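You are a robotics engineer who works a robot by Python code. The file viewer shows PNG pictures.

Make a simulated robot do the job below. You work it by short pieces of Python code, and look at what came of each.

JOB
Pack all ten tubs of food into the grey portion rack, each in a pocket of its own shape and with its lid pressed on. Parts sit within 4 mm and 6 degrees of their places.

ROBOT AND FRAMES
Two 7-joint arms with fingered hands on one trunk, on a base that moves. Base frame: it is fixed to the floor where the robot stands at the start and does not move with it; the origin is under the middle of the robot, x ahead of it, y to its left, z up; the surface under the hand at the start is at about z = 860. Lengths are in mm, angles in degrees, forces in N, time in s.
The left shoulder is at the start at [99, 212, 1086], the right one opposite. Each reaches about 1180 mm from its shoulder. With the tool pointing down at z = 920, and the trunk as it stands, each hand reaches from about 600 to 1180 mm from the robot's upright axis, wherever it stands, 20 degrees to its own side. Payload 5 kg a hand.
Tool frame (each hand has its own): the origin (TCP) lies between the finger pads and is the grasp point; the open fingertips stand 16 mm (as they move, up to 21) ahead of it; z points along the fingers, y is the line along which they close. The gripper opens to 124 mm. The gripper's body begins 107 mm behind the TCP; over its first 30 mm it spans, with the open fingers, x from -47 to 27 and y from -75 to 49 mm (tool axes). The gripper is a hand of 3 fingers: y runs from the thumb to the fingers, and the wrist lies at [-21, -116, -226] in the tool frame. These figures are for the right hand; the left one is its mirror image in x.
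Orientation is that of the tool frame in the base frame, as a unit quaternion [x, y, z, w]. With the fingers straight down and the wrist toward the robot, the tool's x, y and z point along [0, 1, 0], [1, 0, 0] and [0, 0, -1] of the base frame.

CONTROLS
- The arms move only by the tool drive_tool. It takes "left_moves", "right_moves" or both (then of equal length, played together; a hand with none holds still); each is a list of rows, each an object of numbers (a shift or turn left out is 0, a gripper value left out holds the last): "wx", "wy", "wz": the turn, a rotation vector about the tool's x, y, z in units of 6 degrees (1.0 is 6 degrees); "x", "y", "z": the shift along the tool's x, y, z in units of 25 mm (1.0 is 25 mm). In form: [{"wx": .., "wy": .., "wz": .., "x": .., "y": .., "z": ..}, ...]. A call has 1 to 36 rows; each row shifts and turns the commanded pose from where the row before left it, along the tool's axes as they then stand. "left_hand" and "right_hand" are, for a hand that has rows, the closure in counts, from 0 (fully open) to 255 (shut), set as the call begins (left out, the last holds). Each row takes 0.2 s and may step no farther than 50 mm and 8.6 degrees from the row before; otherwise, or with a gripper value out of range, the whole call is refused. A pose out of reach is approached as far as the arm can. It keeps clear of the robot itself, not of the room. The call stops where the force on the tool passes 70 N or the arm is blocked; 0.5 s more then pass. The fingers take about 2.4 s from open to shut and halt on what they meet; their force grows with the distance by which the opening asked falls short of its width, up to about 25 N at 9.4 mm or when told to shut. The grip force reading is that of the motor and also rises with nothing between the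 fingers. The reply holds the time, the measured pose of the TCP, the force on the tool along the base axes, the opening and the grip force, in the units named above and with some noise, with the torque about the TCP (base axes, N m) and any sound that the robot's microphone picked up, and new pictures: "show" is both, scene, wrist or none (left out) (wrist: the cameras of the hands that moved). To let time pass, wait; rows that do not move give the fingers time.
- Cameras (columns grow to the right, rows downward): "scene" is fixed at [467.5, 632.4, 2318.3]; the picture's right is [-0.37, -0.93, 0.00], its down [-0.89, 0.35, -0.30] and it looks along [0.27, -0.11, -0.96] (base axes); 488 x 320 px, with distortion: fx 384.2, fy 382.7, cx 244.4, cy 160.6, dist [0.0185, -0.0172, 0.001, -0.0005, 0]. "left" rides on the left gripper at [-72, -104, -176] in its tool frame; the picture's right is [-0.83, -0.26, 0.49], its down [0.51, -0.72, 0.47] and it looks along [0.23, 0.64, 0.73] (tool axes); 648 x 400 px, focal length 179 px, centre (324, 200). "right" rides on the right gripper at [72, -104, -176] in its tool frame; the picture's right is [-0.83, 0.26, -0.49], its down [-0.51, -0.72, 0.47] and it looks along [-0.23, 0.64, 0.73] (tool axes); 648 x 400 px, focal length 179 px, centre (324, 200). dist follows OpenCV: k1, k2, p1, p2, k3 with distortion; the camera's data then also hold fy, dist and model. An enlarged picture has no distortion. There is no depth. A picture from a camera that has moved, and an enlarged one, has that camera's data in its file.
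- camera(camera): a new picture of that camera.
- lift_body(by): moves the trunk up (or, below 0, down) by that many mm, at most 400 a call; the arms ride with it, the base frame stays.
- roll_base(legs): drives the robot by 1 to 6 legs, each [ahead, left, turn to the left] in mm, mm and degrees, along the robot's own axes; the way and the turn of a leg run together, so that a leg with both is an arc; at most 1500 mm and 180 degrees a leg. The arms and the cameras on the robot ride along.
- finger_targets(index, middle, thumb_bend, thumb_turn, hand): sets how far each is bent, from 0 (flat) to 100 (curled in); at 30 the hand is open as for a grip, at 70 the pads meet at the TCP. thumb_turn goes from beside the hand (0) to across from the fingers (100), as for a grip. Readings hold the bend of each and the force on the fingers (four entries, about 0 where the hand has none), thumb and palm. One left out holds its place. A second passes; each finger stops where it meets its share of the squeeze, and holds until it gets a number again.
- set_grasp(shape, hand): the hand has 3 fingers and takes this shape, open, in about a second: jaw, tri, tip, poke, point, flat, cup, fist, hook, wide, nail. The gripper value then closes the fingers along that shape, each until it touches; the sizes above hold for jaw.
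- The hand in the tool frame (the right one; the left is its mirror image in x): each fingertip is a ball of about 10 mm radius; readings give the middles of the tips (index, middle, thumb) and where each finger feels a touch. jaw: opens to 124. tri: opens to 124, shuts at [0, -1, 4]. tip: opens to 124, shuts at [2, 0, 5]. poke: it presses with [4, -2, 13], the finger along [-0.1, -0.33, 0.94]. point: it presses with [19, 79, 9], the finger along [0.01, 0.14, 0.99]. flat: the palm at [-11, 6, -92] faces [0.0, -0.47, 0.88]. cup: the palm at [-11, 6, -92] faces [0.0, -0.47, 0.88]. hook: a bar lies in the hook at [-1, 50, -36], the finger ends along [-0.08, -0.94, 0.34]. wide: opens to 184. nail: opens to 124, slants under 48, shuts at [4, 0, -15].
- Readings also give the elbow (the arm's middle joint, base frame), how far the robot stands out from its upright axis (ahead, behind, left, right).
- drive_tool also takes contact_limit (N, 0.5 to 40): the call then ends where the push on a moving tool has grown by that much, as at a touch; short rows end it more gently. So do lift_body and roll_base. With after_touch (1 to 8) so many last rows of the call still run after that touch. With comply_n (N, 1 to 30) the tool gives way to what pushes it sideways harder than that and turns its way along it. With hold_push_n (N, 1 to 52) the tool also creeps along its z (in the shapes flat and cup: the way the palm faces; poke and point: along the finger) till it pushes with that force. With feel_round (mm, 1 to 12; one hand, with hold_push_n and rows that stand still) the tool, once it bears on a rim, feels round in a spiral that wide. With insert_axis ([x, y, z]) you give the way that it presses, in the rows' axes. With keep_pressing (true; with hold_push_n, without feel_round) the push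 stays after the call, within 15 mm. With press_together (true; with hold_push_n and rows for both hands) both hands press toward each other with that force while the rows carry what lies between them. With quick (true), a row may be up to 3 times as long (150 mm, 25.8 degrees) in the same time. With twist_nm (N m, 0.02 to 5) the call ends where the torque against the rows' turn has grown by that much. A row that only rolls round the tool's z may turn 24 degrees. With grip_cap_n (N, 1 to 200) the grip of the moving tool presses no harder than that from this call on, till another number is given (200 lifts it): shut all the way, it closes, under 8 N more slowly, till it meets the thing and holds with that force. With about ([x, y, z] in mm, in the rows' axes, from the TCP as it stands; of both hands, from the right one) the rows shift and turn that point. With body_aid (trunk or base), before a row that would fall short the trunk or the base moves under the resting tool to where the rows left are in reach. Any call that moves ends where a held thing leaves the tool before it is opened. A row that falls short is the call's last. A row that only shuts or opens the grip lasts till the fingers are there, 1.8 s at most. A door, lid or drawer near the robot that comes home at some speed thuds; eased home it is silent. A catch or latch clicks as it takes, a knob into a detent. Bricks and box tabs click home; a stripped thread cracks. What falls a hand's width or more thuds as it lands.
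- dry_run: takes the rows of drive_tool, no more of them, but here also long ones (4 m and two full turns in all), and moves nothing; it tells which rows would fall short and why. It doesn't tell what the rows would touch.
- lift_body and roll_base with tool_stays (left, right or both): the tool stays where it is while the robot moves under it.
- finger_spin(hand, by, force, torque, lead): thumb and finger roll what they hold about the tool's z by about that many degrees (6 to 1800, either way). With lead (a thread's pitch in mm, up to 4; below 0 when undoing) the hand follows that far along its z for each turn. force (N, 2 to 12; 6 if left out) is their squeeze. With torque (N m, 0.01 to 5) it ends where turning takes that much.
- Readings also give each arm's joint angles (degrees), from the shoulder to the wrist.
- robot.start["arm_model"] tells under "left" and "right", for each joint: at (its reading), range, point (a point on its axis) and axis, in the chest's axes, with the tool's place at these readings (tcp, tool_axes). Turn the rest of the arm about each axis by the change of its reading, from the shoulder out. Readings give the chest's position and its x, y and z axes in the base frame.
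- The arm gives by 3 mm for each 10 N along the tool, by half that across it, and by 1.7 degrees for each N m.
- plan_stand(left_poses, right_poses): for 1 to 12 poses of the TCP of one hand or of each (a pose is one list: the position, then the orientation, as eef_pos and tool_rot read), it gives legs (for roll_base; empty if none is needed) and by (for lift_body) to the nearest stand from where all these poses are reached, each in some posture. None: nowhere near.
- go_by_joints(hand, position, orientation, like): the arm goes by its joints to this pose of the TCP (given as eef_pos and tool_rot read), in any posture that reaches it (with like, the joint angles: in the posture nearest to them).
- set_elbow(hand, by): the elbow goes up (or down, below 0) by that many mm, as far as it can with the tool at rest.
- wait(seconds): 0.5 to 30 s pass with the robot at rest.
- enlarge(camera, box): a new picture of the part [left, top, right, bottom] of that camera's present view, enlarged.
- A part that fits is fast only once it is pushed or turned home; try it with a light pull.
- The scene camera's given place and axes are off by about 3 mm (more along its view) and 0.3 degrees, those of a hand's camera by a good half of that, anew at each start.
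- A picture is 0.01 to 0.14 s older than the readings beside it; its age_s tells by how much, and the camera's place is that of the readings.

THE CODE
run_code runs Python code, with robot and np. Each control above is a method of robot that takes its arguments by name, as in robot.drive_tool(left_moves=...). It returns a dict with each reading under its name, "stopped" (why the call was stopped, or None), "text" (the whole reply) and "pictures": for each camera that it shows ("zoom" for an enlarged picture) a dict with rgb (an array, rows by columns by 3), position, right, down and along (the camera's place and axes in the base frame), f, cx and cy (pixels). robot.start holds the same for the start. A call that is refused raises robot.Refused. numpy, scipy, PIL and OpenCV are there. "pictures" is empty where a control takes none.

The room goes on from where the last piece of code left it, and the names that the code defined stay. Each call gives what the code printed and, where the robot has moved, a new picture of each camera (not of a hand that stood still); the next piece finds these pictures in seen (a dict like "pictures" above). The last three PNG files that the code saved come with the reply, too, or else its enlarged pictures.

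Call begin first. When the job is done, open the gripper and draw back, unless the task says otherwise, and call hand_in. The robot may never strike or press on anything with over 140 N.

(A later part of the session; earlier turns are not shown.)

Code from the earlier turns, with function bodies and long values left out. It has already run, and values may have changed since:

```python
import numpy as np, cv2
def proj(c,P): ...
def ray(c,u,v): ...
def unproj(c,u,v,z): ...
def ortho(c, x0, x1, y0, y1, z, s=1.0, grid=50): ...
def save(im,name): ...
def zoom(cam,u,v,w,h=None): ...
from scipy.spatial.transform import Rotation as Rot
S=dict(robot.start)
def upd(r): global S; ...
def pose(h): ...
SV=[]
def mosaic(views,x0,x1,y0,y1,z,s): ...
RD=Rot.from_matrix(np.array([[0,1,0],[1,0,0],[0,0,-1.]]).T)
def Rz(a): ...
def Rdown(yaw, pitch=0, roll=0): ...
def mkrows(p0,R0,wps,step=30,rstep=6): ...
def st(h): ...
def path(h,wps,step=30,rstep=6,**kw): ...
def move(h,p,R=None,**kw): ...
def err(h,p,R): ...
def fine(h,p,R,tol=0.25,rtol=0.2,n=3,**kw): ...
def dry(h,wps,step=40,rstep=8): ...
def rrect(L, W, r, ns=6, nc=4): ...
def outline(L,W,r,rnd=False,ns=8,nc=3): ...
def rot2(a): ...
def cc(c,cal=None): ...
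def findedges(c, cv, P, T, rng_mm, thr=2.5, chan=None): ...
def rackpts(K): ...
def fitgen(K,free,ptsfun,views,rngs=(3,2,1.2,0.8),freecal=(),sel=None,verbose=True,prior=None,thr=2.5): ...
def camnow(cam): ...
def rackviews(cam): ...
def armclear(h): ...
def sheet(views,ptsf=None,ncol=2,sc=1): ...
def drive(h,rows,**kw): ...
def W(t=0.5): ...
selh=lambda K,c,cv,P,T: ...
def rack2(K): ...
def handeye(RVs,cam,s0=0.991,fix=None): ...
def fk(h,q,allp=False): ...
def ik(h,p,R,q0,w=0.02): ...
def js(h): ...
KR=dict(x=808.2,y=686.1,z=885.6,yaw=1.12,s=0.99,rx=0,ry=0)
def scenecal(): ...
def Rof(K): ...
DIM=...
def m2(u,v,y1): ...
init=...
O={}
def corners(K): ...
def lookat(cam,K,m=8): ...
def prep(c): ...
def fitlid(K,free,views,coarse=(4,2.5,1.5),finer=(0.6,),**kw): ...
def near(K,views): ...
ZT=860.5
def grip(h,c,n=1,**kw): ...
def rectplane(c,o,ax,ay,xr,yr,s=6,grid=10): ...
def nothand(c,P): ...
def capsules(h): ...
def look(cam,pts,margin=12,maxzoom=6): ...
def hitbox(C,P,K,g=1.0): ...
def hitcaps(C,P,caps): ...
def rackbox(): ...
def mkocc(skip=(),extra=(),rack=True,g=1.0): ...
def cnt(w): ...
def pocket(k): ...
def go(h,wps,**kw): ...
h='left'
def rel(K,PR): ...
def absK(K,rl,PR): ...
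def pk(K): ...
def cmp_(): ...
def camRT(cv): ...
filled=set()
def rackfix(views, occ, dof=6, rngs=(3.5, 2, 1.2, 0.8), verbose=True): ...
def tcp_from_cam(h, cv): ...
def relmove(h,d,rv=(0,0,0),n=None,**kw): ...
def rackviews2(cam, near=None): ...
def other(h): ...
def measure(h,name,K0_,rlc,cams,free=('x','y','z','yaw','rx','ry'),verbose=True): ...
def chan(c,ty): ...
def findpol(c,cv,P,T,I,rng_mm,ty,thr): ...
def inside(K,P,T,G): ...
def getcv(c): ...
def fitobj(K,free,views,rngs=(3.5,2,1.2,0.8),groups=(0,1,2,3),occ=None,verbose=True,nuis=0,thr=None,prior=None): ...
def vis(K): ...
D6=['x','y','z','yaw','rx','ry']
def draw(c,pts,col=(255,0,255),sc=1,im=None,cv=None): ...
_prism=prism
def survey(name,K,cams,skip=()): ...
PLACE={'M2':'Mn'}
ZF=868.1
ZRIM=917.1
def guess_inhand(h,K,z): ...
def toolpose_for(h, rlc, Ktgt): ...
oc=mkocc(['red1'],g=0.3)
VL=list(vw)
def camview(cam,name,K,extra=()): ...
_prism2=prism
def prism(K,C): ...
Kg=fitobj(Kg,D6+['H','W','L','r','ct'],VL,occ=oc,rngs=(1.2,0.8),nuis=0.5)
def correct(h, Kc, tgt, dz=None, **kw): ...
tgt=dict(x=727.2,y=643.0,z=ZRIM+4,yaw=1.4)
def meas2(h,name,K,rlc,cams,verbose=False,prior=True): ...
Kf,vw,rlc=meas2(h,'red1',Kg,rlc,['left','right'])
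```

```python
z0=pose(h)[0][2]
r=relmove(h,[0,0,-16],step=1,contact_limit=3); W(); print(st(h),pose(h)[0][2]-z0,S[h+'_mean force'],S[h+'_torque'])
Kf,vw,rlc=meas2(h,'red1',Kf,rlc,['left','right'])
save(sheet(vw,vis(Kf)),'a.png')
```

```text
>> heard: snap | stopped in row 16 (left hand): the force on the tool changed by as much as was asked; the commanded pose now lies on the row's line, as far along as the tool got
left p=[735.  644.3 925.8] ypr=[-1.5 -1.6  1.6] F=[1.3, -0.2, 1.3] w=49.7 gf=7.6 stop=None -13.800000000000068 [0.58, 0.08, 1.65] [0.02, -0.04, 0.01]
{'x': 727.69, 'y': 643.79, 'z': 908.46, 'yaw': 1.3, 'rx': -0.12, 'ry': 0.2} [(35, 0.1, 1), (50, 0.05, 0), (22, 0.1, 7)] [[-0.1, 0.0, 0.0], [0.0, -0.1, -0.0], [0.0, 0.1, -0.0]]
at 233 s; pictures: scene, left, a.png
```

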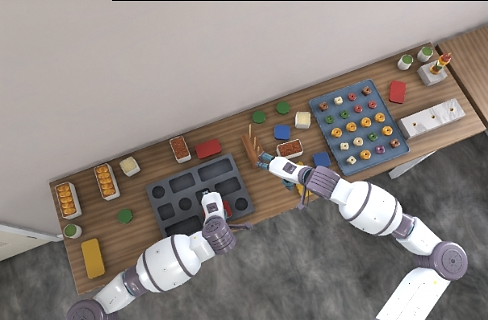

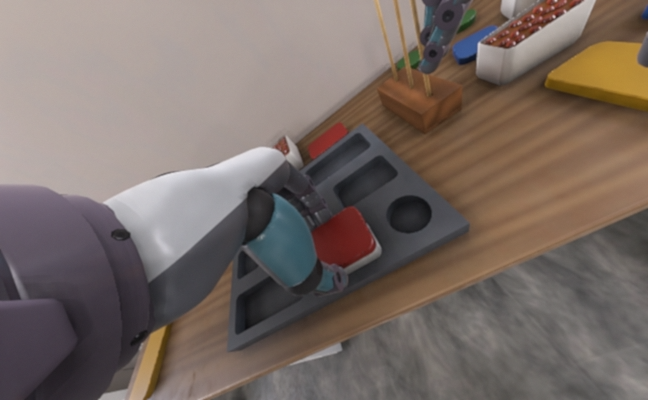

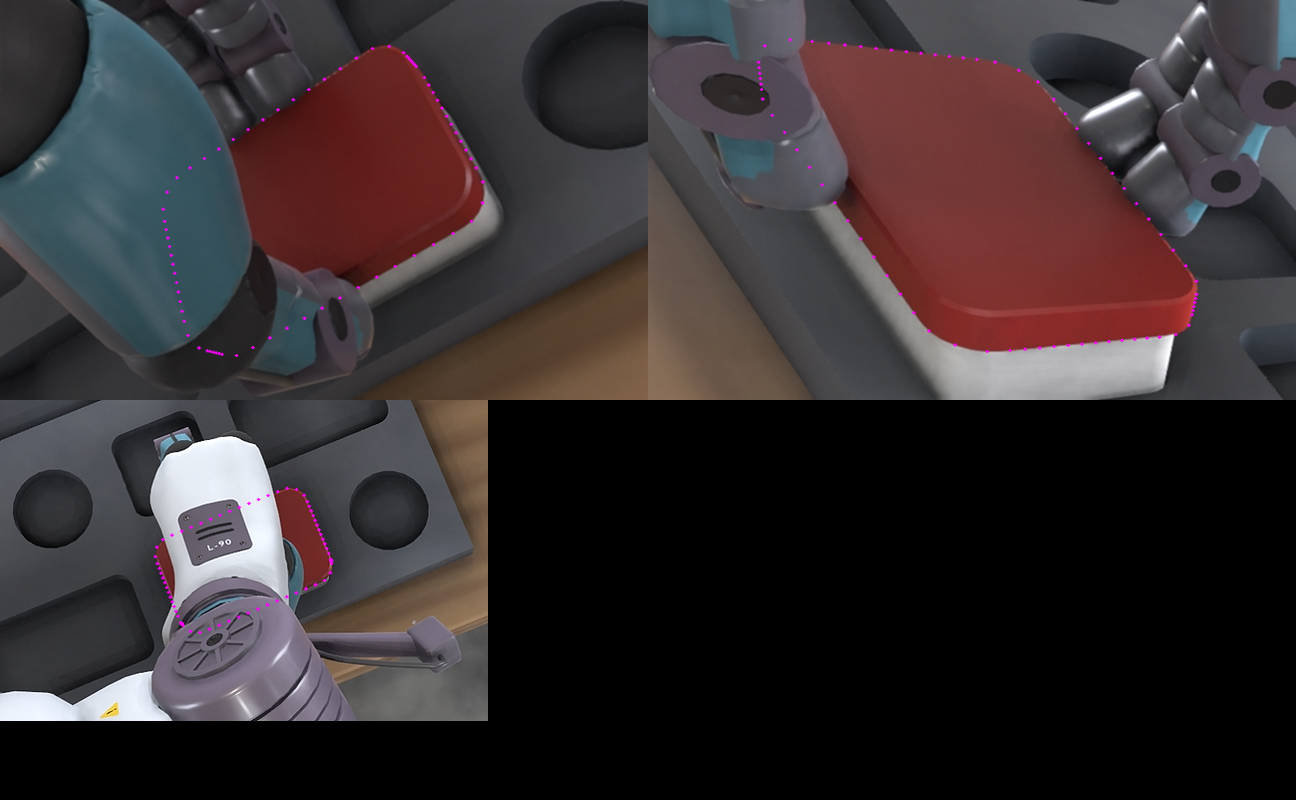

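```python
for i in range(2):
    relmove(h,[0,0,-1.5]); W(); print(st(h),S[h+'_mean force'])
Kf,vw,rlc=meas2(h,'red1',Kf,rlc,['left','right'])
relmove(h,[0,0,7],step=1.5); W(); print(st(h),S[h+'_mean force'])
Kf,vw,rlc=meas2(h,'red1',Kf,rlc,['left','right'])
relmove(h,[0,0,-6],step=1,contact_limit=4); W(); print(st(h),S[h+'_mean force'])
save(sheet(vw[:2],vis(Kf)),'a.png')
```

```text
left p=[735.1 644.4 925.5] ypr=[-1.3 -1.6  1.6] F=[1.6, -0.4, 4.2] w=49.7 gf=8.3 stop=None [0.94, 0.4, 4.15]
left p=[736.2 644.3 924.9] ypr=[-1.3 -1.6  1.6] F=[2.6, 0.7, 5.5] w=49.7 gf=7.5 stop=None [1.31, 0.18, 5.74]
{'x': 727.61, 'y': 643.77, 'z': 908.41, 'yaw': 1.36, 'rx': -0.12, 'ry': 0.2} [(35, 0.12, 0), (50, 0.05, 0), (22, 0.08, 7)] [[-0.1, 0.0, 0.0], [0.1, -0.1, -0.0], [-0.0, 0.1, -0.0]]
left p=[735.4 643.4 925.8] ypr=[-1.5 -1.6  1.6] F=[-0.1, 0.4, -2.4] w=49.9 gf=8.4 stop=None [-0.1, 0.12, -1.95]
{'x': 727.12, 'y': 643.27, 'z': 909.7, 'yaw': 0.93, 'rx': 1.22, 'ry': -0.36} [(37, 0.12, 1), (50, 0.05, 0), (22, 0.12, 7)] [[-0.0, -0.0, 0.1], [0.1, -0.2, -0.1], [-0.0, 0.2, -0.0]]
  >> stopped in row 6 (left hand): the force on the tool changed by as much as was asked; the commanded pose now lies on the row's line, as far along as the tool got
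left p=[736.  643.3 924.8] ypr=[-1.3 -1.5  1.6] F=[-0.2, -0.5, 0.8] w=49.8 gf=8.4 stop=None [0.41, 0.24, 1.12]
at 239 s; pictures: scene, a.png
```

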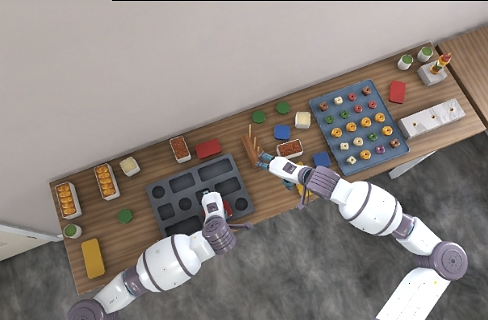

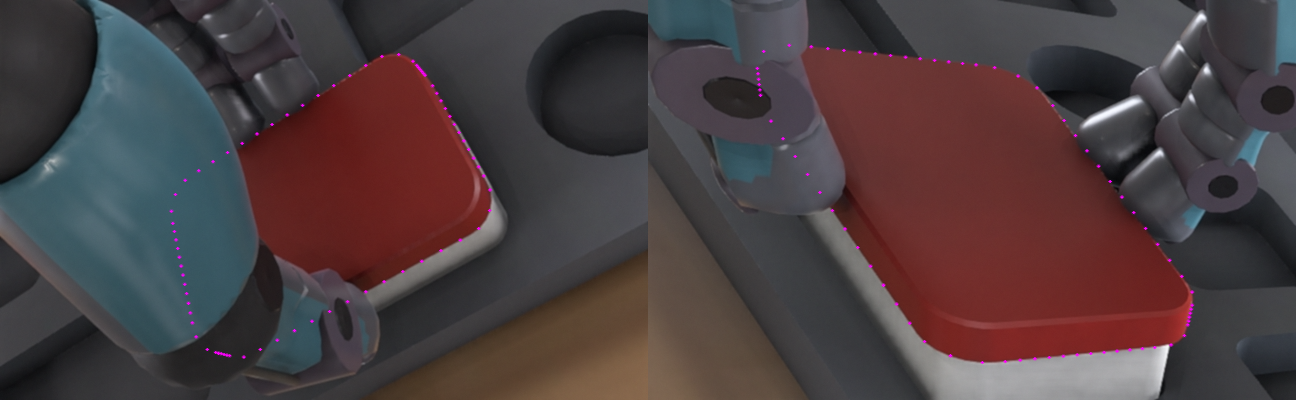

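```python
def release(h,df=7,dt=2.5):
    b=S[h+'_bend']; upd(robot.finger_targets(hand=h,index=b[0]-df,middle=b[1]-df,thumb_bend=b[2]-dt)); print('rel',S[h+'_grip_width'],S[h+'_fingertips'],S[h+'_finger forces'],S[h+'_contact_force'])
release(h,8,4); relmove(h,[0,0,35],step=10)
grip(h,215,1,grip_cap_n=200); W(); print(S[h+'_fingertips'],S[h+'_grip_width'])
move(h,[727.4,643.5-2,945],Rdown(1))
r=relmove(h,[0,0,-22],step=1,contact_limit=18); W(); print(st(h),S[h+'_mean force'])
relmove(h,[0,0,30],step=10); go(h,[([740,780,1000],Rdown(0))]); grip(h,cnt(80)); W()
K=dict(Kf,z=908.4,rx=0,ry=0); vw=survey('red1',K,['left','right','scene'])
O['red1']=fitobj(K,D6,vw,occ=mkocc(['red1','M2']),nuis=0.7)
```

```text
rel 75.7 [[-7.4, 41.2, 4.7], [14.6, 40.2, 4.6], [1.6, -49.1, 2.9]] [0.1, 0.1, 0.0, 0.1, 0.4, 0.1] [-0.6, 0.1, -0.9]
[[-8.1, 18.4, 4.9], [14.9, 19.6, 5.2], [0.0, -19.4, 2.9]] 19.5
  >> stopped in row 20 (left hand): the force on the tool changed by as much as was asked; the commanded pose now lies on the row's line, as far along as the tool got
left p=[726.9 642.  937. ] ypr=[ 1.3  0.1 -0.4] F=[0.3, 0.4, 3.8] w=19.0 gf=0.0 stop=None [-0.41, 0.31, 3.01]
{'x': 728.27, 'y': 642.81, 'z': 908.27, 'yaw': 0.79, 'rx': -0.11, 'ry': 0.2} [(72, 0.06, 0), (72, 0.05, 1), (72, 0.15, 22)] [[0.0, 0.2, -0.0], [0.0, -0.4, -0.2], [-0.1, 0.1, 0.3]]
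at 254 s; pictures: scene, left, 635_zoom.png, 636_zoom.png, 637_zoom.png
```

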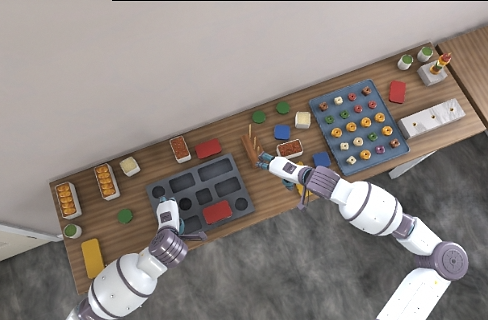

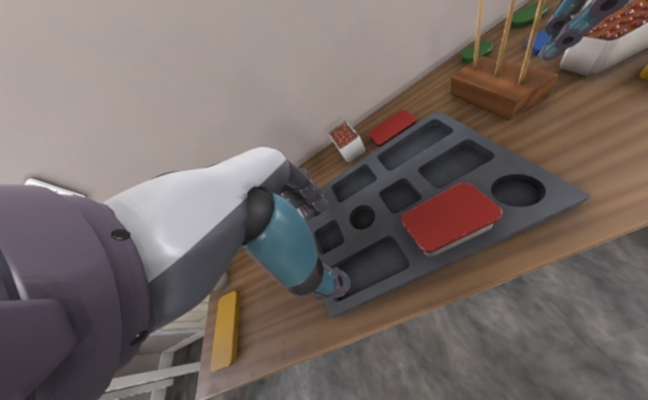

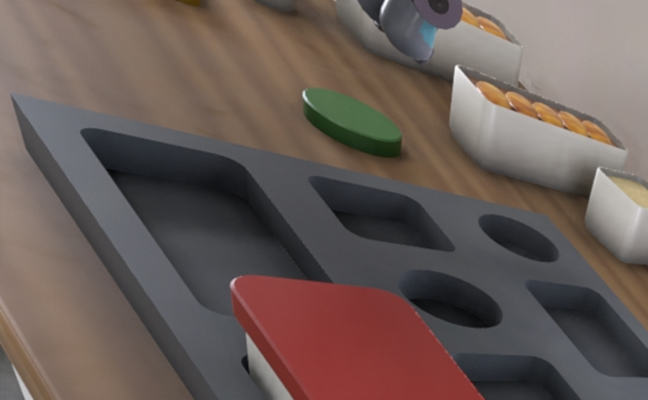

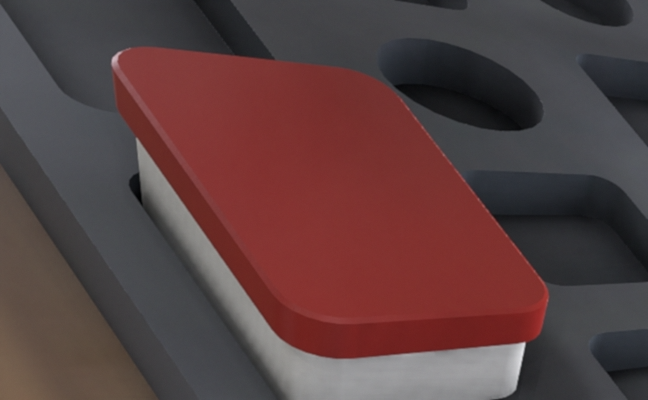

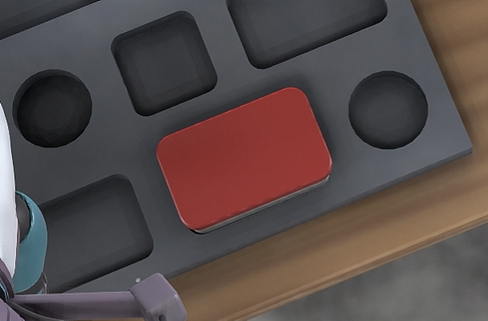

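```python
move('right',[730,370,975],Rdown(25,-10))
c0=cc(SV[0],np.zeros(6)); c1=cc(SV[0])
def sk(b,t,y1,zb):
    B=unproj(c1,*proj(c0,m2(*b,y1)),zb); d=ray(c1,*proj(c0,m2(*t,y1))); s=((B-c1['position'])[:2]@d[:2])/(d[:2]@d[:2])
    return B,c1['position']+s*d
SK=[sk(b,t,560,885) for b,t in(((263,290),(307,182)),((262,373),(304,289)),((263,455),(297,364)))]+[sk((768,292),(967,196),0,905)]
print([np.round(s).tolist() for s in SK])
OBS=[(np.array([b[0],b[1],860]),t+[0,0,8],4) for b,t in SK[:3]]+[(np.array([*SK[3][0][:2],860]),SK[3][1]+[0,0,8],24)]
print('table back edge',[unproj(c1,*proj(c0,m2(u,v,y1)),ZT).round(1) for u,v,y1 in((100,80,1240),(1200,70,1240),(700,66,560),(800,57,0))])
def wallx(y): return 1091.5-(y-690)*0.0145
def segpts(a,b,n=8): return a+(b-a)*np.linspace(0,1,n)[:,None]
def capsat(h,p,R,elbow):
    sv=(S[h+'_eef_pos'],S[h+'_tool_rot'],S[h+'_elbow'])
    S[h+'_eef_pos'],S[h+'_tool_rot'],S[h+'_elbow']=p,R.as_quat(),elbow
    try: return capsules(h)
    finally: S[h+'_eef_pos'],S[h+'_tool_rot'],S[h+'_elbow']=sv
def capdist(A,B):
    m=1e9
    for a,b,r in A:
        pa=segpts(a,b,int(np.linalg.norm(b-a)/12)+2)
        for c,d,s in B:
            v=d-c; t=np.clip((pa-c)@v/(v@v),0,1); m=min(m,np.linalg.norm(pa-c-t[:,None]*v,axis=1).min()-r-s)
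    return m
HELD={'left':None,'right':None}
def clearance(h,wps):
    p0,R0=pose(h); q=np.array(S[h+'_joint angles']); out=dict(skew=1e9,wall=1e9,other=1e9,elbowz=1e9); oc_=capsules(other(h))
    for p1,R1 in wps:
        p1=np.array(p1,float); rv=(R0.inv()*R1).as_rotvec(); n=int(max(np.linalg.norm(p1-p0)/40,np.linalg.norm(rv)/0.2))+1
        for i in range(1,n+1):
            p=p0+(p1-p0)*i/n; R=R0*Rot.from_rotvec(rv*i/n); q,e=ik(h,p,R,q); el=fk(h,q,True)[2][3]
            C=capsat(h,p,R,el)
            w,e_,r_=C[-1]; u=(e_-w)/np.linalg.norm(e_-w); C[-1]=(w+u*110,e_,72); C.append((w,w+u*110,50))
            if HELD[h] is not None:
                K=HELD[h]; l=max(K['L'],K['W'])/2-25; C.append((p+R.apply([-l,0,18]),p+R.apply([l+.1,0,18]),42 if K['ty'][0]=='t' else 36))
            out['skew']=min(out['skew'],capdist(C,OBS)); out['other']=min(out['other'],capdist(C,oc_)); out['elbowz']=min(out['elbowz'],el[2])
            out['wall']=min(out['wall'],min(wallx(a[1])-a[0]-r for c in (C[:-1] if HELD[h] else C) for a,r in((c[0],c[2]),(c[1],c[2]))))
        p0,R0=p1,R1
    return {k:round(float(v)) for k,v in out.items()}
def go(h,wps,minclear=12,**kw):
    p,R=pose(h); W_=[]
    for w in wps: R=w[1] if w[1] is not None else R; W_.append((np.array(w[0],float),R))
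    t=dry(h,W_).split('\n')[0]
    if 'every row' not in t: raise RuntimeError(t)
    cl=clearance(h,W_); print('  clear',cl)
    if min(cl['skew'],cl['other']-15)<minclear or cl['wall']<min(minclear,5): raise RuntimeError('too close')
    r=path(h,W_,**kw)
    if r['stopped']: raise RuntimeError('stopped '+str(r['stopped'])+st(h))
    return r
RLC={}
def approach(h,name,yaw,roll=0,pitch=0,open_w=76,via=(),off=0):
    K=O[name]; lid=K['ty'][0]=='l'; R=Rdown(yaw,pitch,roll); grip(h,cnt(open_w))
    zh=908 if lid else 945
    go(h,list(via)+[([K['x'],K['y'],max(985,zh+40)],R),([K['x'],K['y'],zh],None)]); W()
    z=lookat(h,K); K2=fitobj(K,['x','y']+([] if K['rnd'] else ['yaw']),[z],occ=mkocc([name])); t,Rt=tcp_from_cam(h,cc(z))
    t=(t+pose(h)[0])/2; dyaw=0 if K['rnd'] else K2['yaw']-K['yaw']
    if np.hypot(K2['x']-K['x'],K2['y']-K['y'])>5 or abs(dyaw)>2.5: raise RuntimeError('fit far off')
    c=np.array([(K2['x']+K['x'])/2,(K2['y']+K['y'])/2,0])+R.apply([(-1 if h=='left' else 1)*(2.5 if K['rnd'] else 1.5)+off,0,0])+R.apply([0,0,-4.5])*[1,1,0]
    relmove(h,[c[0]-t[0],c[1]-t[1],0],[0,0,dyaw/2]); print(st(h),'elbow',S[h+'_elbow'])
    return K2,z,t[2]
def grasp(h,name,K2,zt,cap=None,zgrip=906.5):
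    lid=K2['ty'][0]=='l'
    if lid:
        r=relmove(h,[0,0,884-zt],step=6,contact_limit=3)
        if r['stopped']: raise RuntimeError('early touch '+st(h))
        r=relmove(h,[0,0,-13],step=1.2,contact_limit=2); print('touch',st(h),S[h+'_finger forces'])
        if not r['stopped'] or pose(h)[0][2]>879.5: raise RuntimeError('odd touch')
        for i in range(4):
            W()
            if max(S[h+'_finger forces'][:5])<0.35 and S[h+'_mean force'][2]<0.5: break
            relmove(h,[0,0,0.7])
        print('up',i,st(h),S[h+'_finger forces'])
    else:
        r=relmove(h,[0,0,zgrip-zt],step=5,contact_limit=3)
        if r['stopped']: raise RuntimeError('early touch '+st(h))
    grip(h,255,1,grip_cap_n=cap or (9 if lid else 12)); W(); print(st(h),S[h+'_fingertips'],S[h+'_finger forces'])
    za=lookat(h,K2); Ka=fitobj(guess_inhand(h,K2,za),['x','y']+([] if K2['rnd'] else ['yaw']),[za],occ=mkocc([name]),rngs=(4,2.5,1.2,0.8))
    RLC[h]=rel(Ka,camRT(cc(za))); HELD[h]=Ka
    relmove(h,[0,0,20],step=5); W(); print('lifted',S[h+'_mean force'],S[h+'_finger forces'],S[h+'_grip_width'])
    zb=lookat(h,absK(Ka,RLC[h],camRT(cc(camnow(h))))); Kb=absK(Ka,RLC[h],camRT(cc(zb)))
    O[name]=dict(O[name],x=0,y=0,z=-500)
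    save(np.hstack([sheet([za],vis(Ka),1),sheet([zb],vis(Kb),1)]),'a.png')
h='left'
K2,z,zt=approach(h,'L1',O['L1']['yaw']-180,via=[([850,1000,1010],Rdown(-45))])
save(sheet([z],vis(K2),1),'a.png')
```

```text
[[[961.0, 420.0, 885.0], [961.0, 422.0, 1039.0]], [[915.0, 421.0, 885.0], [915.0, 421.0, 1021.0]], [[870.0, 420.0, 885.0], [873.0, 426.0, 1035.0]], [[954.0, -397.0, 905.0], [955.0, -397.0, 1039.0]]]
table back edge [array([1085.4, 1193.3,  860.5]), array([1091.9,  577.6,  860.5]), array([1094.7,  172.4,  860.5]), array([1100.7, -447.6,  860.5])]
Traceback (most recent call last):
  File "code53", line 84, in <module>
    K2,z,zt=approach(h,'L1',O['L1']['yaw']-180,via=[([850,1000,1010],Rdown(-45))])
            ~~~~~~~~^^^^^^^^^^^^^^^^^^^^^^^^^^^^^^^^^^^^^^^^^^^^^^^^^^^^^^^^^^^^^^
  File "code53", line 54, in approach
    go(h,list(via)+[([K['x'],K['y'],max(985,zh+40)],R),([K['x'],K['y'],zh],None)]); W()
    ~~^^^^^^^^^^^^^^^^^^^^^^^^^^^^^^^^^^^^^^^^^^^^^^^^^^^^^^^^^^^^^^^^^^^^^^^^^^^^
  File "code53", line 44, in go
    if 'every row' not in t: raise RuntimeError(t)
                             ^^^^^^^^^^^^^^^^^^^^^
RuntimeError: left hand would fall short: row 12, 13 (row 12: the arm is stretched; short by 11.0 mm and 2.0 degrees; no clear posture reaches the last pose from here; it does with the base 200.0 mm ahead and 0.0 to the left; with body_aid the robot looks for a place from which the rows are in reach)
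at 256 s; pictures: scene, right, left
```

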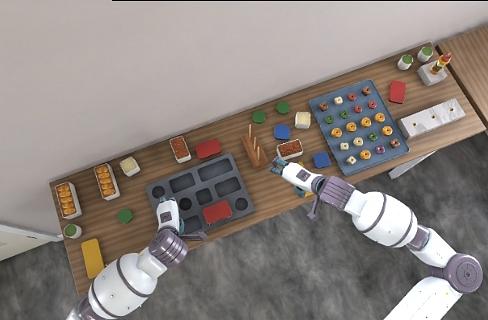

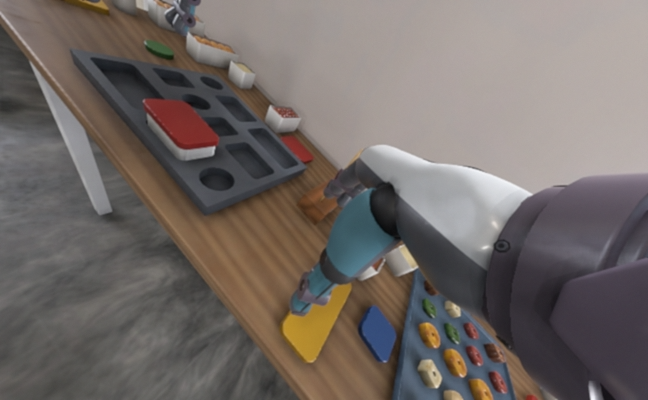

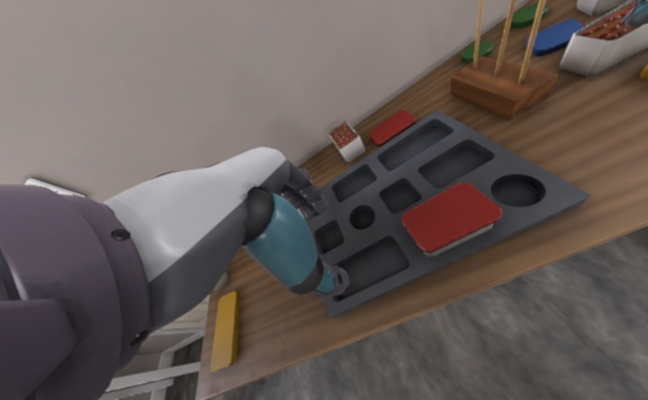

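```python
def base_to(x,y):
    bx,by,bh=S['robot x, y, heading']; d=rot2(-bh)@np.array([x-bx,y-by])
    for hh in('left','right'):
        C=capsules(hh); m=1e9;wl=1e9
        for t in np.linspace(0,1,25):
            sh=np.array([x-bx,y-by,0])*t; C2=[(a+sh,b+sh,r) for a,b,r in C]
            if HELD[hh] is not None: p=pose(hh)[0]+sh; C2.append((p+[0,0,-20],p+[0,0,-21],70))
            m=min(m,capdist(C2,OBS)); wl=min(wl,min(1085-a[0]-r for a,b,r in C2))
        if m<25 or wl<30 or pose(hh)[0][2]<975: raise RuntimeError(f'{hh} not clear {m} {wl}')
    r=upd(robot.roll_base(legs=[[float(d[0]),float(d[1]),float(-bh)]])); print('base',S['robot x, y, heading'],r['stopped'])
    if r['stopped']: raise RuntimeError(r['text'])
go('right',[([650,240,1020],Rdown(20))])
base_to(70,820); js('right'); js('left')
K2,z,zt=approach(h,'L1',O['L1']['yaw']-180,via=[([880,1020,1010],Rdown(-45))])
save(sheet([z],vis(K2),1),'a.png')
```

```text
clear {'skew': 85, 'wall': 291, 'other': 321, 'elbowz': 1079}
base [70.3, 822.2, -0.1] None
right p=[ 719.8  370.6 1018.4] ypr=[20.   0.  -0.2] F=[0.0, 0.2, -0.6] w=123.6 gf=0.0 stop=None [118.9, 85.2, -61.7, 114.4, 91.7, -72.9, 10.3] [241.8, 134.4, 1092.2]
left p=[810.8 911.3 999.2] ypr=[-0.2  0.2  0.2] F=[-0.5, 0.8, 0.7] w=75.3 gf=0.1 stop=None [126.8, 42.7, -72.4, 115.5, 62.9, -93.7, 67.6] [545.6, 1326.8, 1098.8]
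  clear {'skew': 471, 'wall': 33, 'other': 454, 'elbowz': 1059}
{'x': 980.07, 'y': 1146.0, 'yaw': 90.33} [] 
left p=[ 978.8 1147.4  944.7] ypr=[-89.5  -0.1   0.3] F=[-1.2, -0.3, 0.0] w=75.3 gf=0.0 stop=None elbow [569.1, 1296.7, 1060.4]
at 266 s; pictures: scene, right, left, a.png
```

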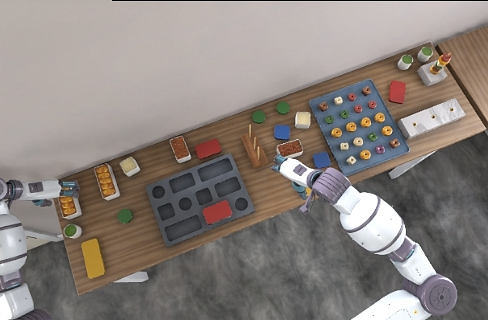

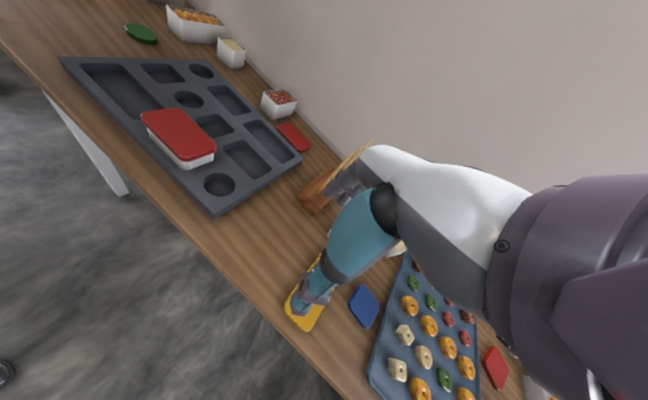

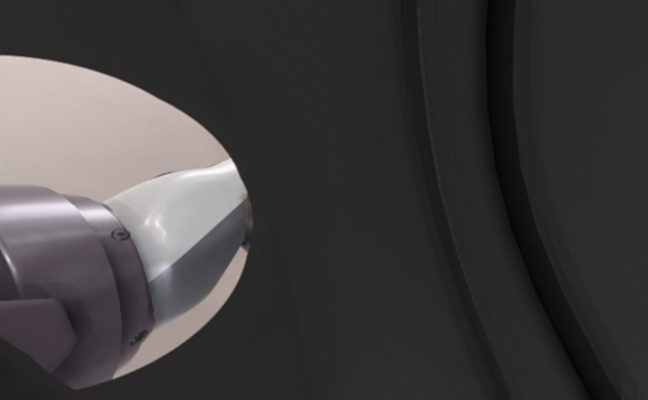

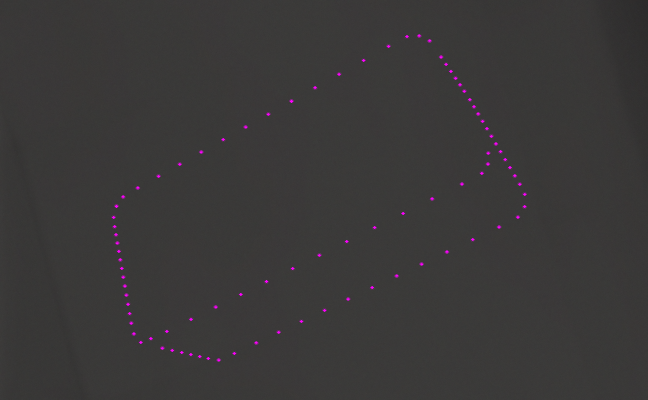

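```python
js(h)
upd(robot.set_elbow(hand=h,by=150)); js(h)
z=lookat(h,K2); K3=fitobj(K2,['x','y','yaw'],[z],occ=mkocc(['L1'])); save(sheet([z],vis(K3),1),'a.png')
```

```text
left p=[ 978.8 1147.4  944.7] ypr=[-89.5  -0.1   0.3] F=[-1.2, -0.3, 0.0] w=75.3 gf=0.0 stop=None [120.6, 37.6, -62.3, 50.3, 107.3, -96.5, -73.4] [569.1, 1296.7, 1060.4]
left p=[ 978.7 1147.3  944.5] ypr=[-89.7  -0.2   0.2] F=[-0.5, 0.0, 0.1] w=75.3 gf=0.1 stop=None [148.4, 34.9, -131.4, 50.2, 159.8, -78.9, -90.0] [556.7, 1281.8, 1216.7]
{'x': 979.88, 'y': 1147.63, 'yaw': 90.55} [(45, 0.03, 1)]
at 268 s; pictures: scene, a.png
```

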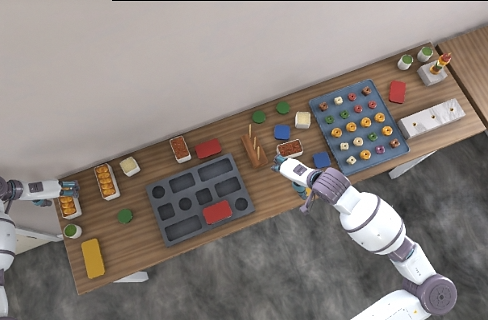

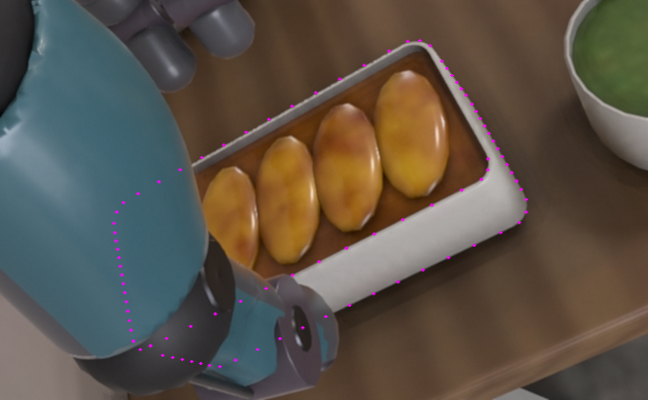

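```python
t,Rt=tcp_from_cam(h,cc(z)); print(t, dry(h,[(pose(h)[0]+[0,0,-40],pose(h)[1])]).split('\n')[0])
grasp(h,'L1',K3,(t[2]+pose(h)[0][2])/2,cap=15)
def nearyaw(K,Rt,yaw):
    # object yaw equivalent (by symmetry) that gives a tool yaw closest to 0
    pass
def target_for(h,xy,z,yaw,toolyaw=0):
    K=HELD[h]; best=None
    opts=np.arange(0,360,1.) if K['rnd'] else yaw+np.arange(0,360,90 if K['ty'][1]=='S' else 180)
    for a in opts:
        tg=dict(x=float(xy[0]),y=float(xy[1]),z=z,yaw=float(a)); p,R=toolpose_for(h,RLC[h],tg)
        e=abs(((R*RD.inv()).as_euler('ZYX',degrees=True)[0]-toolyaw+180)%360-180)
        if best is None or e<best[0]: best=(e,tg,p,R)
    return best[1:]
tg,p,R=target_for(h,pocket('Ln')+[-0.4,0],KR['z']+6,KR['yaw'])
go(h,[(pose(h)[0]+[0,0,70],None),([860,1000,1000],Rdown(-45)),(p+[0,0,62],R),(p,R)],step=22,rstep=5); W(); js(h)
Kf,vw,RLC[h]=meas2(h,'L1',HELD[h],RLC[h],['left','right']); print(tg)
save(sheet(vw,vis(Kf)),'b.png')
```

```text
[ 977.60933176 1147.337845    943.65885779] every row is in reach
left p=[ 978.5 1146.8  905.7] ypr=[-89.7  -0.2   0.3] F=[0.2, -0.9, 0.2] w=48.6 gf=15.9 stop=None [[-8.5, 33.2, 5.1], [16.2, 34.5, 4.8], [0.0, -36.2, 3.6]] [8.8, 5.1, 0.0, 0.0, 13.7, 0.1]
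{'x': 979.81, 'y': 1148.8, 'yaw': 90.17} [(40, 0.03, 5)] 
lifted [-0.27, -0.2, -2.5] [8.7, 4.9, 0.0, 0.0, 13.4, 0.0] 48.4
  clear {'skew': 299, 'wall': 36, 'other': 258, 'elbowz': 1169}
left p=[727.3 776.5 936.1] ypr=[ 1.1 -0.2  0.3] F=[-0.3, 0.1, -2.3] w=48.4 gf=14.2 stop=None [147.8, 28.7, -102.6, 122.8, 67.6, -82.2, 98.2] [578.7, 1229.4, 1240.1]
{'x': 724.65, 'y': 778.33, 'z': 890.74, 'yaw': -179.26, 'rx': 0.74, 'ry': -0.4} [(43, 0.04, 0), (66, 0.04, 3), (50, 0.07, 0)] [[-0.0, 0.0, 0.1], [0.0, -0.0, -0.1], [-0.0, 0.0, -0.0]]
{'x': 724.1220957036505, 'y': 779.487258911499, 'z': 891.6, 'yaw': 181.12}
at 282 s; pictures: scene, left, a.png, b.png
```

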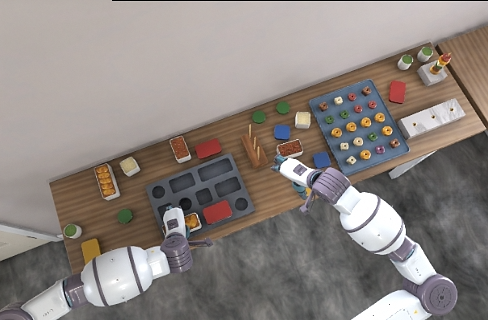

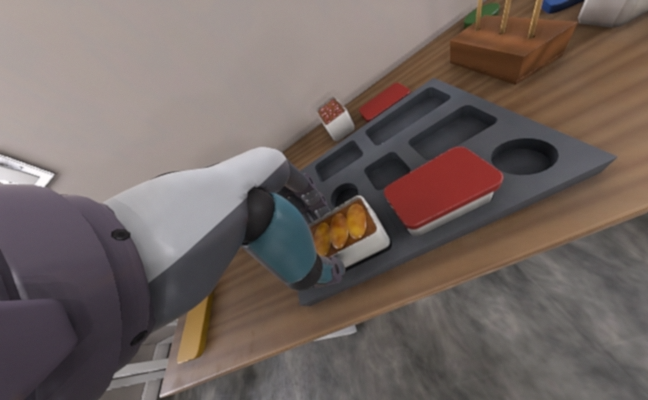

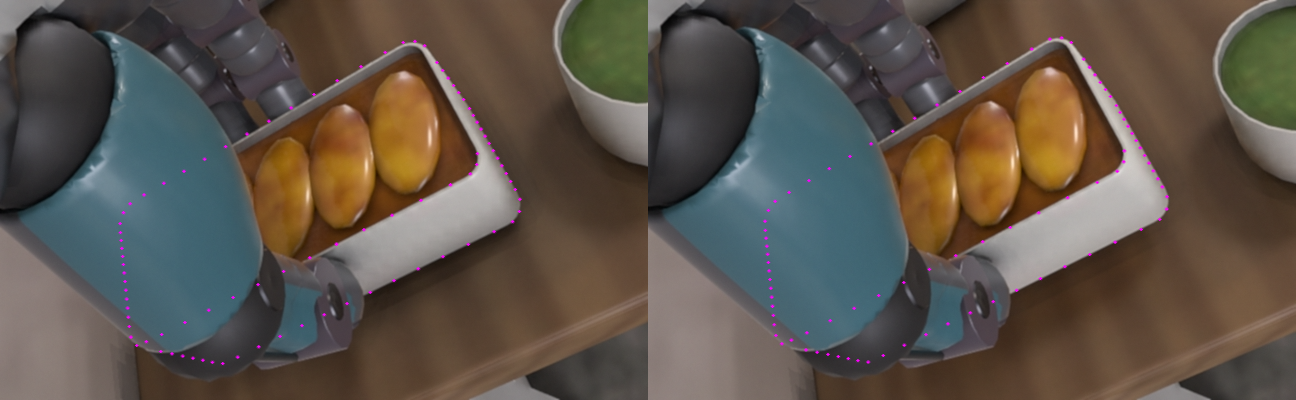

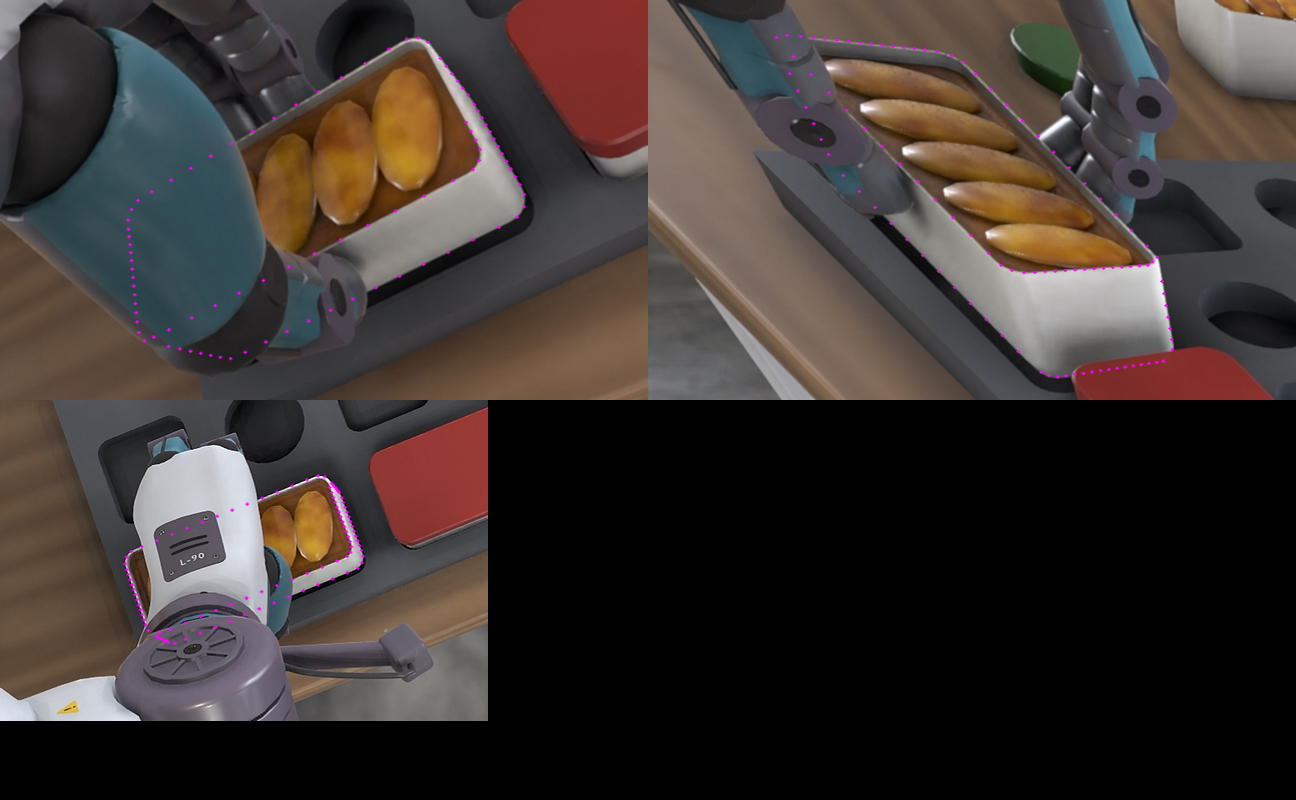

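```python
def angd(a,b): return (a-b+180)%360-180
def align(h,name,Kf,tg,cams,tol=0.5,n=4):
    vw=None
    for i in range(n+1):
        if Kf['rnd']: tg=dict(tg,yaw=Kf['yaw'])
        L=Kf['L']/2; e=np.hypot(Kf['x']-tg['x'],Kf['y']-tg['y']); ea=np.radians(abs(angd(Kf['yaw'],tg['yaw'])))*L; et=max(abs(Kf['rx']),abs(Kf['ry']))
        if (e<tol and ea<tol and et<0.7) or i==n: break
        if e>8 or et>8: raise RuntimeError('far off')
        correct(h,Kf,tg); Kf,vw,RLC[h]=meas2(h,name,Kf,RLC[h],cams)
    print('aligned',round(e,2),round(ea,2),round(et,2)); return Kf
def seat_tub(h,name,pkt,Kf,tg,cams,df=7,dt=2.5):
    Kf=align(h,name,Kf,tg,cams,tol=0.6); z0=pose(h)[0][2]; need=Kf['z']-ZF
    W(); f0=S[h+'_mean force'][2]
    r=relmove(h,[0,0,-need-5],step=2,contact_limit=4); W(); got=z0-pose(h)[0][2]; print('down',round(got,1),'of',round(need,1),st(h),S[h+'_mean force'])
    if got<need-2.8: raise RuntimeError('stuck high')
    for i in range(3):
        if S[h+'_mean force'][2]>-0.4: break
        relmove(h,[0,0,-1.0]); W()
    print('force',S[h+'_mean force']); release(h,df,dt); HELD[h]=None
    relmove(h,[0,0,30],step=6); filled.add(pkt); PLACE[name]=pkt
    O[name]=dict(Kf,x=tg['x'],y=tg['y'],z=ZF,rx=0,ry=0)
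def check(name,cams,under=None,fn='b.png'):
    K=O[name]; vw=survey(name,K,cams); fr=[k for k in D6 if not(K['rnd'] and k=='yaw')]
    K=fitobj(K,fr,vw,occ=mkocc([name,under]),groups=(0,2,3) if K['ty'][0]=='t' else (0,1,3),nuis=0.7); O[name]=K
    pkt=PLACE[under or name]; print(name,'in',pkt,'off',(np.array([K['x'],K['y']])-pocket(pkt)).round(2),'top',round(K['z']+K['H'],2))
    save(sheet(vw,vis(K),len(vw),0.7),fn)
seat_tub(h,'L1','Ln',Kf,tg,['left','right'])
go(h,[([745,800,1000],Rdown(0)),([760,930,1000],None)]); W()
check('L1',['left','right','scene'])
```

```text
{'x': 725.29, 'y': 779.53, 'z': 892.17, 'yaw': -178.93, 'rx': 0.02, 'ry': -0.06} [(43, 0.04, 0), (65, 0.05, 3), (48, 0.07, 0)] [[0.0, -0.1, 0.1], [0.0, 0.0, -0.1], [-0.1, 0.0, -0.0]]
{'x': 724.01, 'y': 780.13, 'z': 890.96, 'yaw': -178.91, 'rx': 0.03, 'ry': -0.09} [(43, 0.04, 0), (65, 0.04, 3), (48, 0.07, 0)] [[-0.0, -0.0, 0.1], [0.0, 0.0, -0.1], [0.0, 0.0, -0.0]]
{'x': 723.82, 'y': 778.94, 'z': 892.21, 'yaw': -178.45, 'rx': 0.02, 'ry': 0.01} [(42, 0.04, 0), (67, 0.06, 3), (49, 0.07, 1)] [[-0.0, -0.0, 0.1], [0.0, 0.0, -0.1], [0.0, 0.0, -0.0]]
{'x': 723.97, 'y': 778.97, 'z': 891.37, 'yaw': -178.44, 'rx': 0.01, 'ry': -0.0} [(42, 0.04, 0), (65, 0.04, 3), (49, 0.07, 1)] [[-0.0, -0.0, 0.1], [0.0, 0.0, -0.1], [-0.0, -0.0, -0.0]]
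aligned 0.54 0.5 0.01
  >> stopped in row 15 (left hand): the force on the tool changed by as much as was asked; the commanded pose now lies on the row's line, as far along as the tool got
down 24.4 of 23.3 left p=[725.4 777.5 913.5] ypr=[ 1.5 -0.5  1.1] F=[-0.9, -0.6, -0.2] w=48.3 gf=14.8 stop=None [-0.01, 0.39, -1.43]
force [0.27, -0.52, 0.54]
rel 71.0 [[-8.1, 44.3, 5.1], [16.2, 43.4, 5.3], [2.1, -40.8, 2.9]] [0.0, 0.0, 0.1, 0.0, 0.0, 0.0] [0.1, 1.0, 0.1]
  clear {'skew': 340, 'wall': 252, 'other': 274, 'elbowz': 1232}
{'x': 724.91, 'y': 780.51, 'z': 868.46, 'yaw': -178.76, 'rx': 0.08, 'ry': -0.04} [(63, 0.05, 0), (66, 0.02, 1), (66, 0.06, 0)] [[0.1, -0.1, 0.1], [-0.1, -0.1, 0.1], [0.0, 0.2, -0.1]]
L1 in Ln off [0.38 1.02] top 917.46
at 297 s; pictures: scene, left, b.png
```

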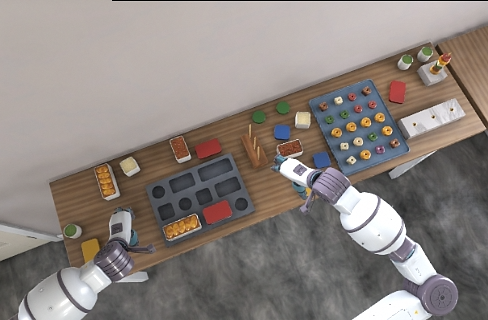

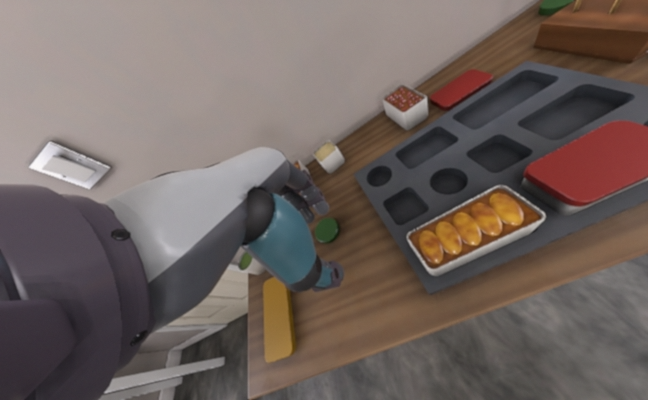

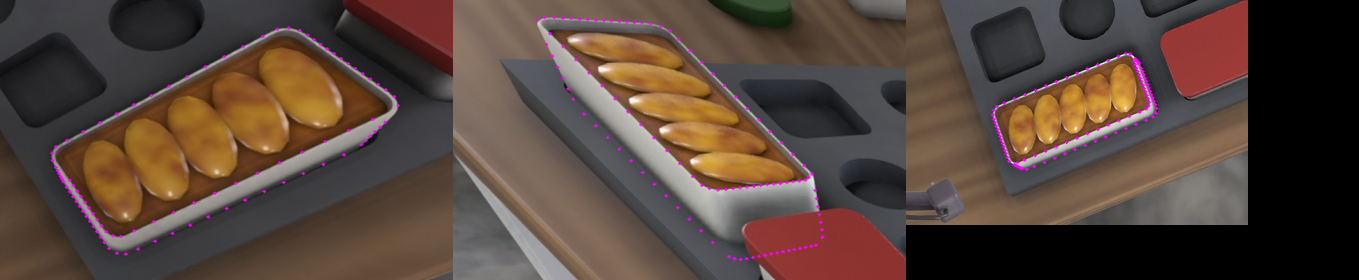

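```python
K2,z,zt=approach(h,'yel1',O['yel1']['yaw']-180,pitch=-0.8,open_w=78)
grasp(h,'yel1',K2,zt,cap=10)
def over_tub(h,lid,tub,cams,via=(),toolyaw=0,bias=(0,0)):
    T=O[tub]; tg,p,R=target_for(h,np.array([T['x'],T['y']])+bias,ZRIM+11,T['yaw'],toolyaw)
    go(h,list(via)+[(p+[0,0,32],R),(p,R)],step=25,rstep=5.5); W(); js(h)
    Kf,vw,RLC[h]=meas2(h,lid,HELD[h],RLC[h],cams); print(tg); save(sheet(vw,vis(Kf),len(vw),0.7),'b.png')
    return Kf,dict(tg,z=ZRIM+4)
Kf,tg=over_tub(h,'yel1','L1',['left','right'],via=[(pose(h)[0]+[0,0,85],None),([760,950,985],Rdown(-40))])
```

```text
clear {'skew': 488, 'wall': 249, 'other': 455, 'elbowz': 1108}
{'x': 745.51, 'y': 1122.49, 'yaw': 87.85} [(37, 0.07, 8)] 
left p=[ 742.  1121.3  909.2] ypr=[-92.4  -1.    0.3] F=[-0.3, -0.3, 0.7] w=75.5 gf=0.0 stop=None elbow [384.8, 1461.3, 1110.7]
  >> stopped in row 10 (left hand): the force on the tool changed by as much as was asked; the commanded pose now lies on the row's line, as far along as the tool got
touch left p=[ 742.7 1122.1  875.8] ypr=[-92.5  -1.    0.3] F=[0.3, -0.1, 0.7] w=75.6 gf=0.1 stop=stopped in row 10 (left hand): the force on the tool changed by as much as was asked; the commanded pose now lies on the row's line, as far along as the tool got [0.0, 0.0, 0.1, 0.0, 0.5, 0.0]
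up 1 left p=[ 742.5 1121.5  877.6] ypr=[-92.3  -1.1   0.3] F=[-0.2, 0.0, 0.1] w=76.5 gf=0.1 stop=None [0.0, 0.0, 0.0, 0.1, 0.0, 0.0]
left p=[ 742.5 1121.4  878.1] ypr=[-92.3  -1.1   0.3] F=[-0.2, -0.3, 1.8] w=53.6 gf=9.9 stop=None [[-8.2, 35.9, 5.0], [15.8, 35.7, 5.2], [-0.3, -40.2, 3.6]] [5.6, 3.8, 0.1, 0.1, 9.3, 0.0]
{'x': 744.53, 'y': 1124.38, 'yaw': 88.07} [(33, 0.06, 5)] 
lifted [-0.02, -0.26, -0.16] [5.6, 3.7, 0.1, 0.0, 9.3, 0.1] 53.5
  clear {'skew': 303, 'wall': 261, 'other': 262, 'elbowz': 1115}
left p=[729.6 778.9 943.7] ypr=[ 1.  -1.2  0.6] F=[0.0, 0.1, 0.5] w=52.8 gf=9.6 stop=None [149.7, 28.6, -104.3, 122.8, 67.7, -80.7, 98.3] [572.9, 1225.0, 1255.0]
{'x': 728.66, 'y': 780.94, 'z': 924.25, 'yaw': -178.5, 'rx': -2.55, 'ry': 0.57} [(21, 0.06, 1), (51, 0.05, 0), (31, 0.03, 1)] [[0.1, -0.1, -0.1], [-0.0, 0.1, 0.1], [-0.0, -0.0, -0.0]]
{'x': 724.9060674254087, 'y': 780.5116821543297, 'z': 928.1, 'yaw': -178.75926541666715}
at 317 s; pictures: scene, left, a.png, b.png
```

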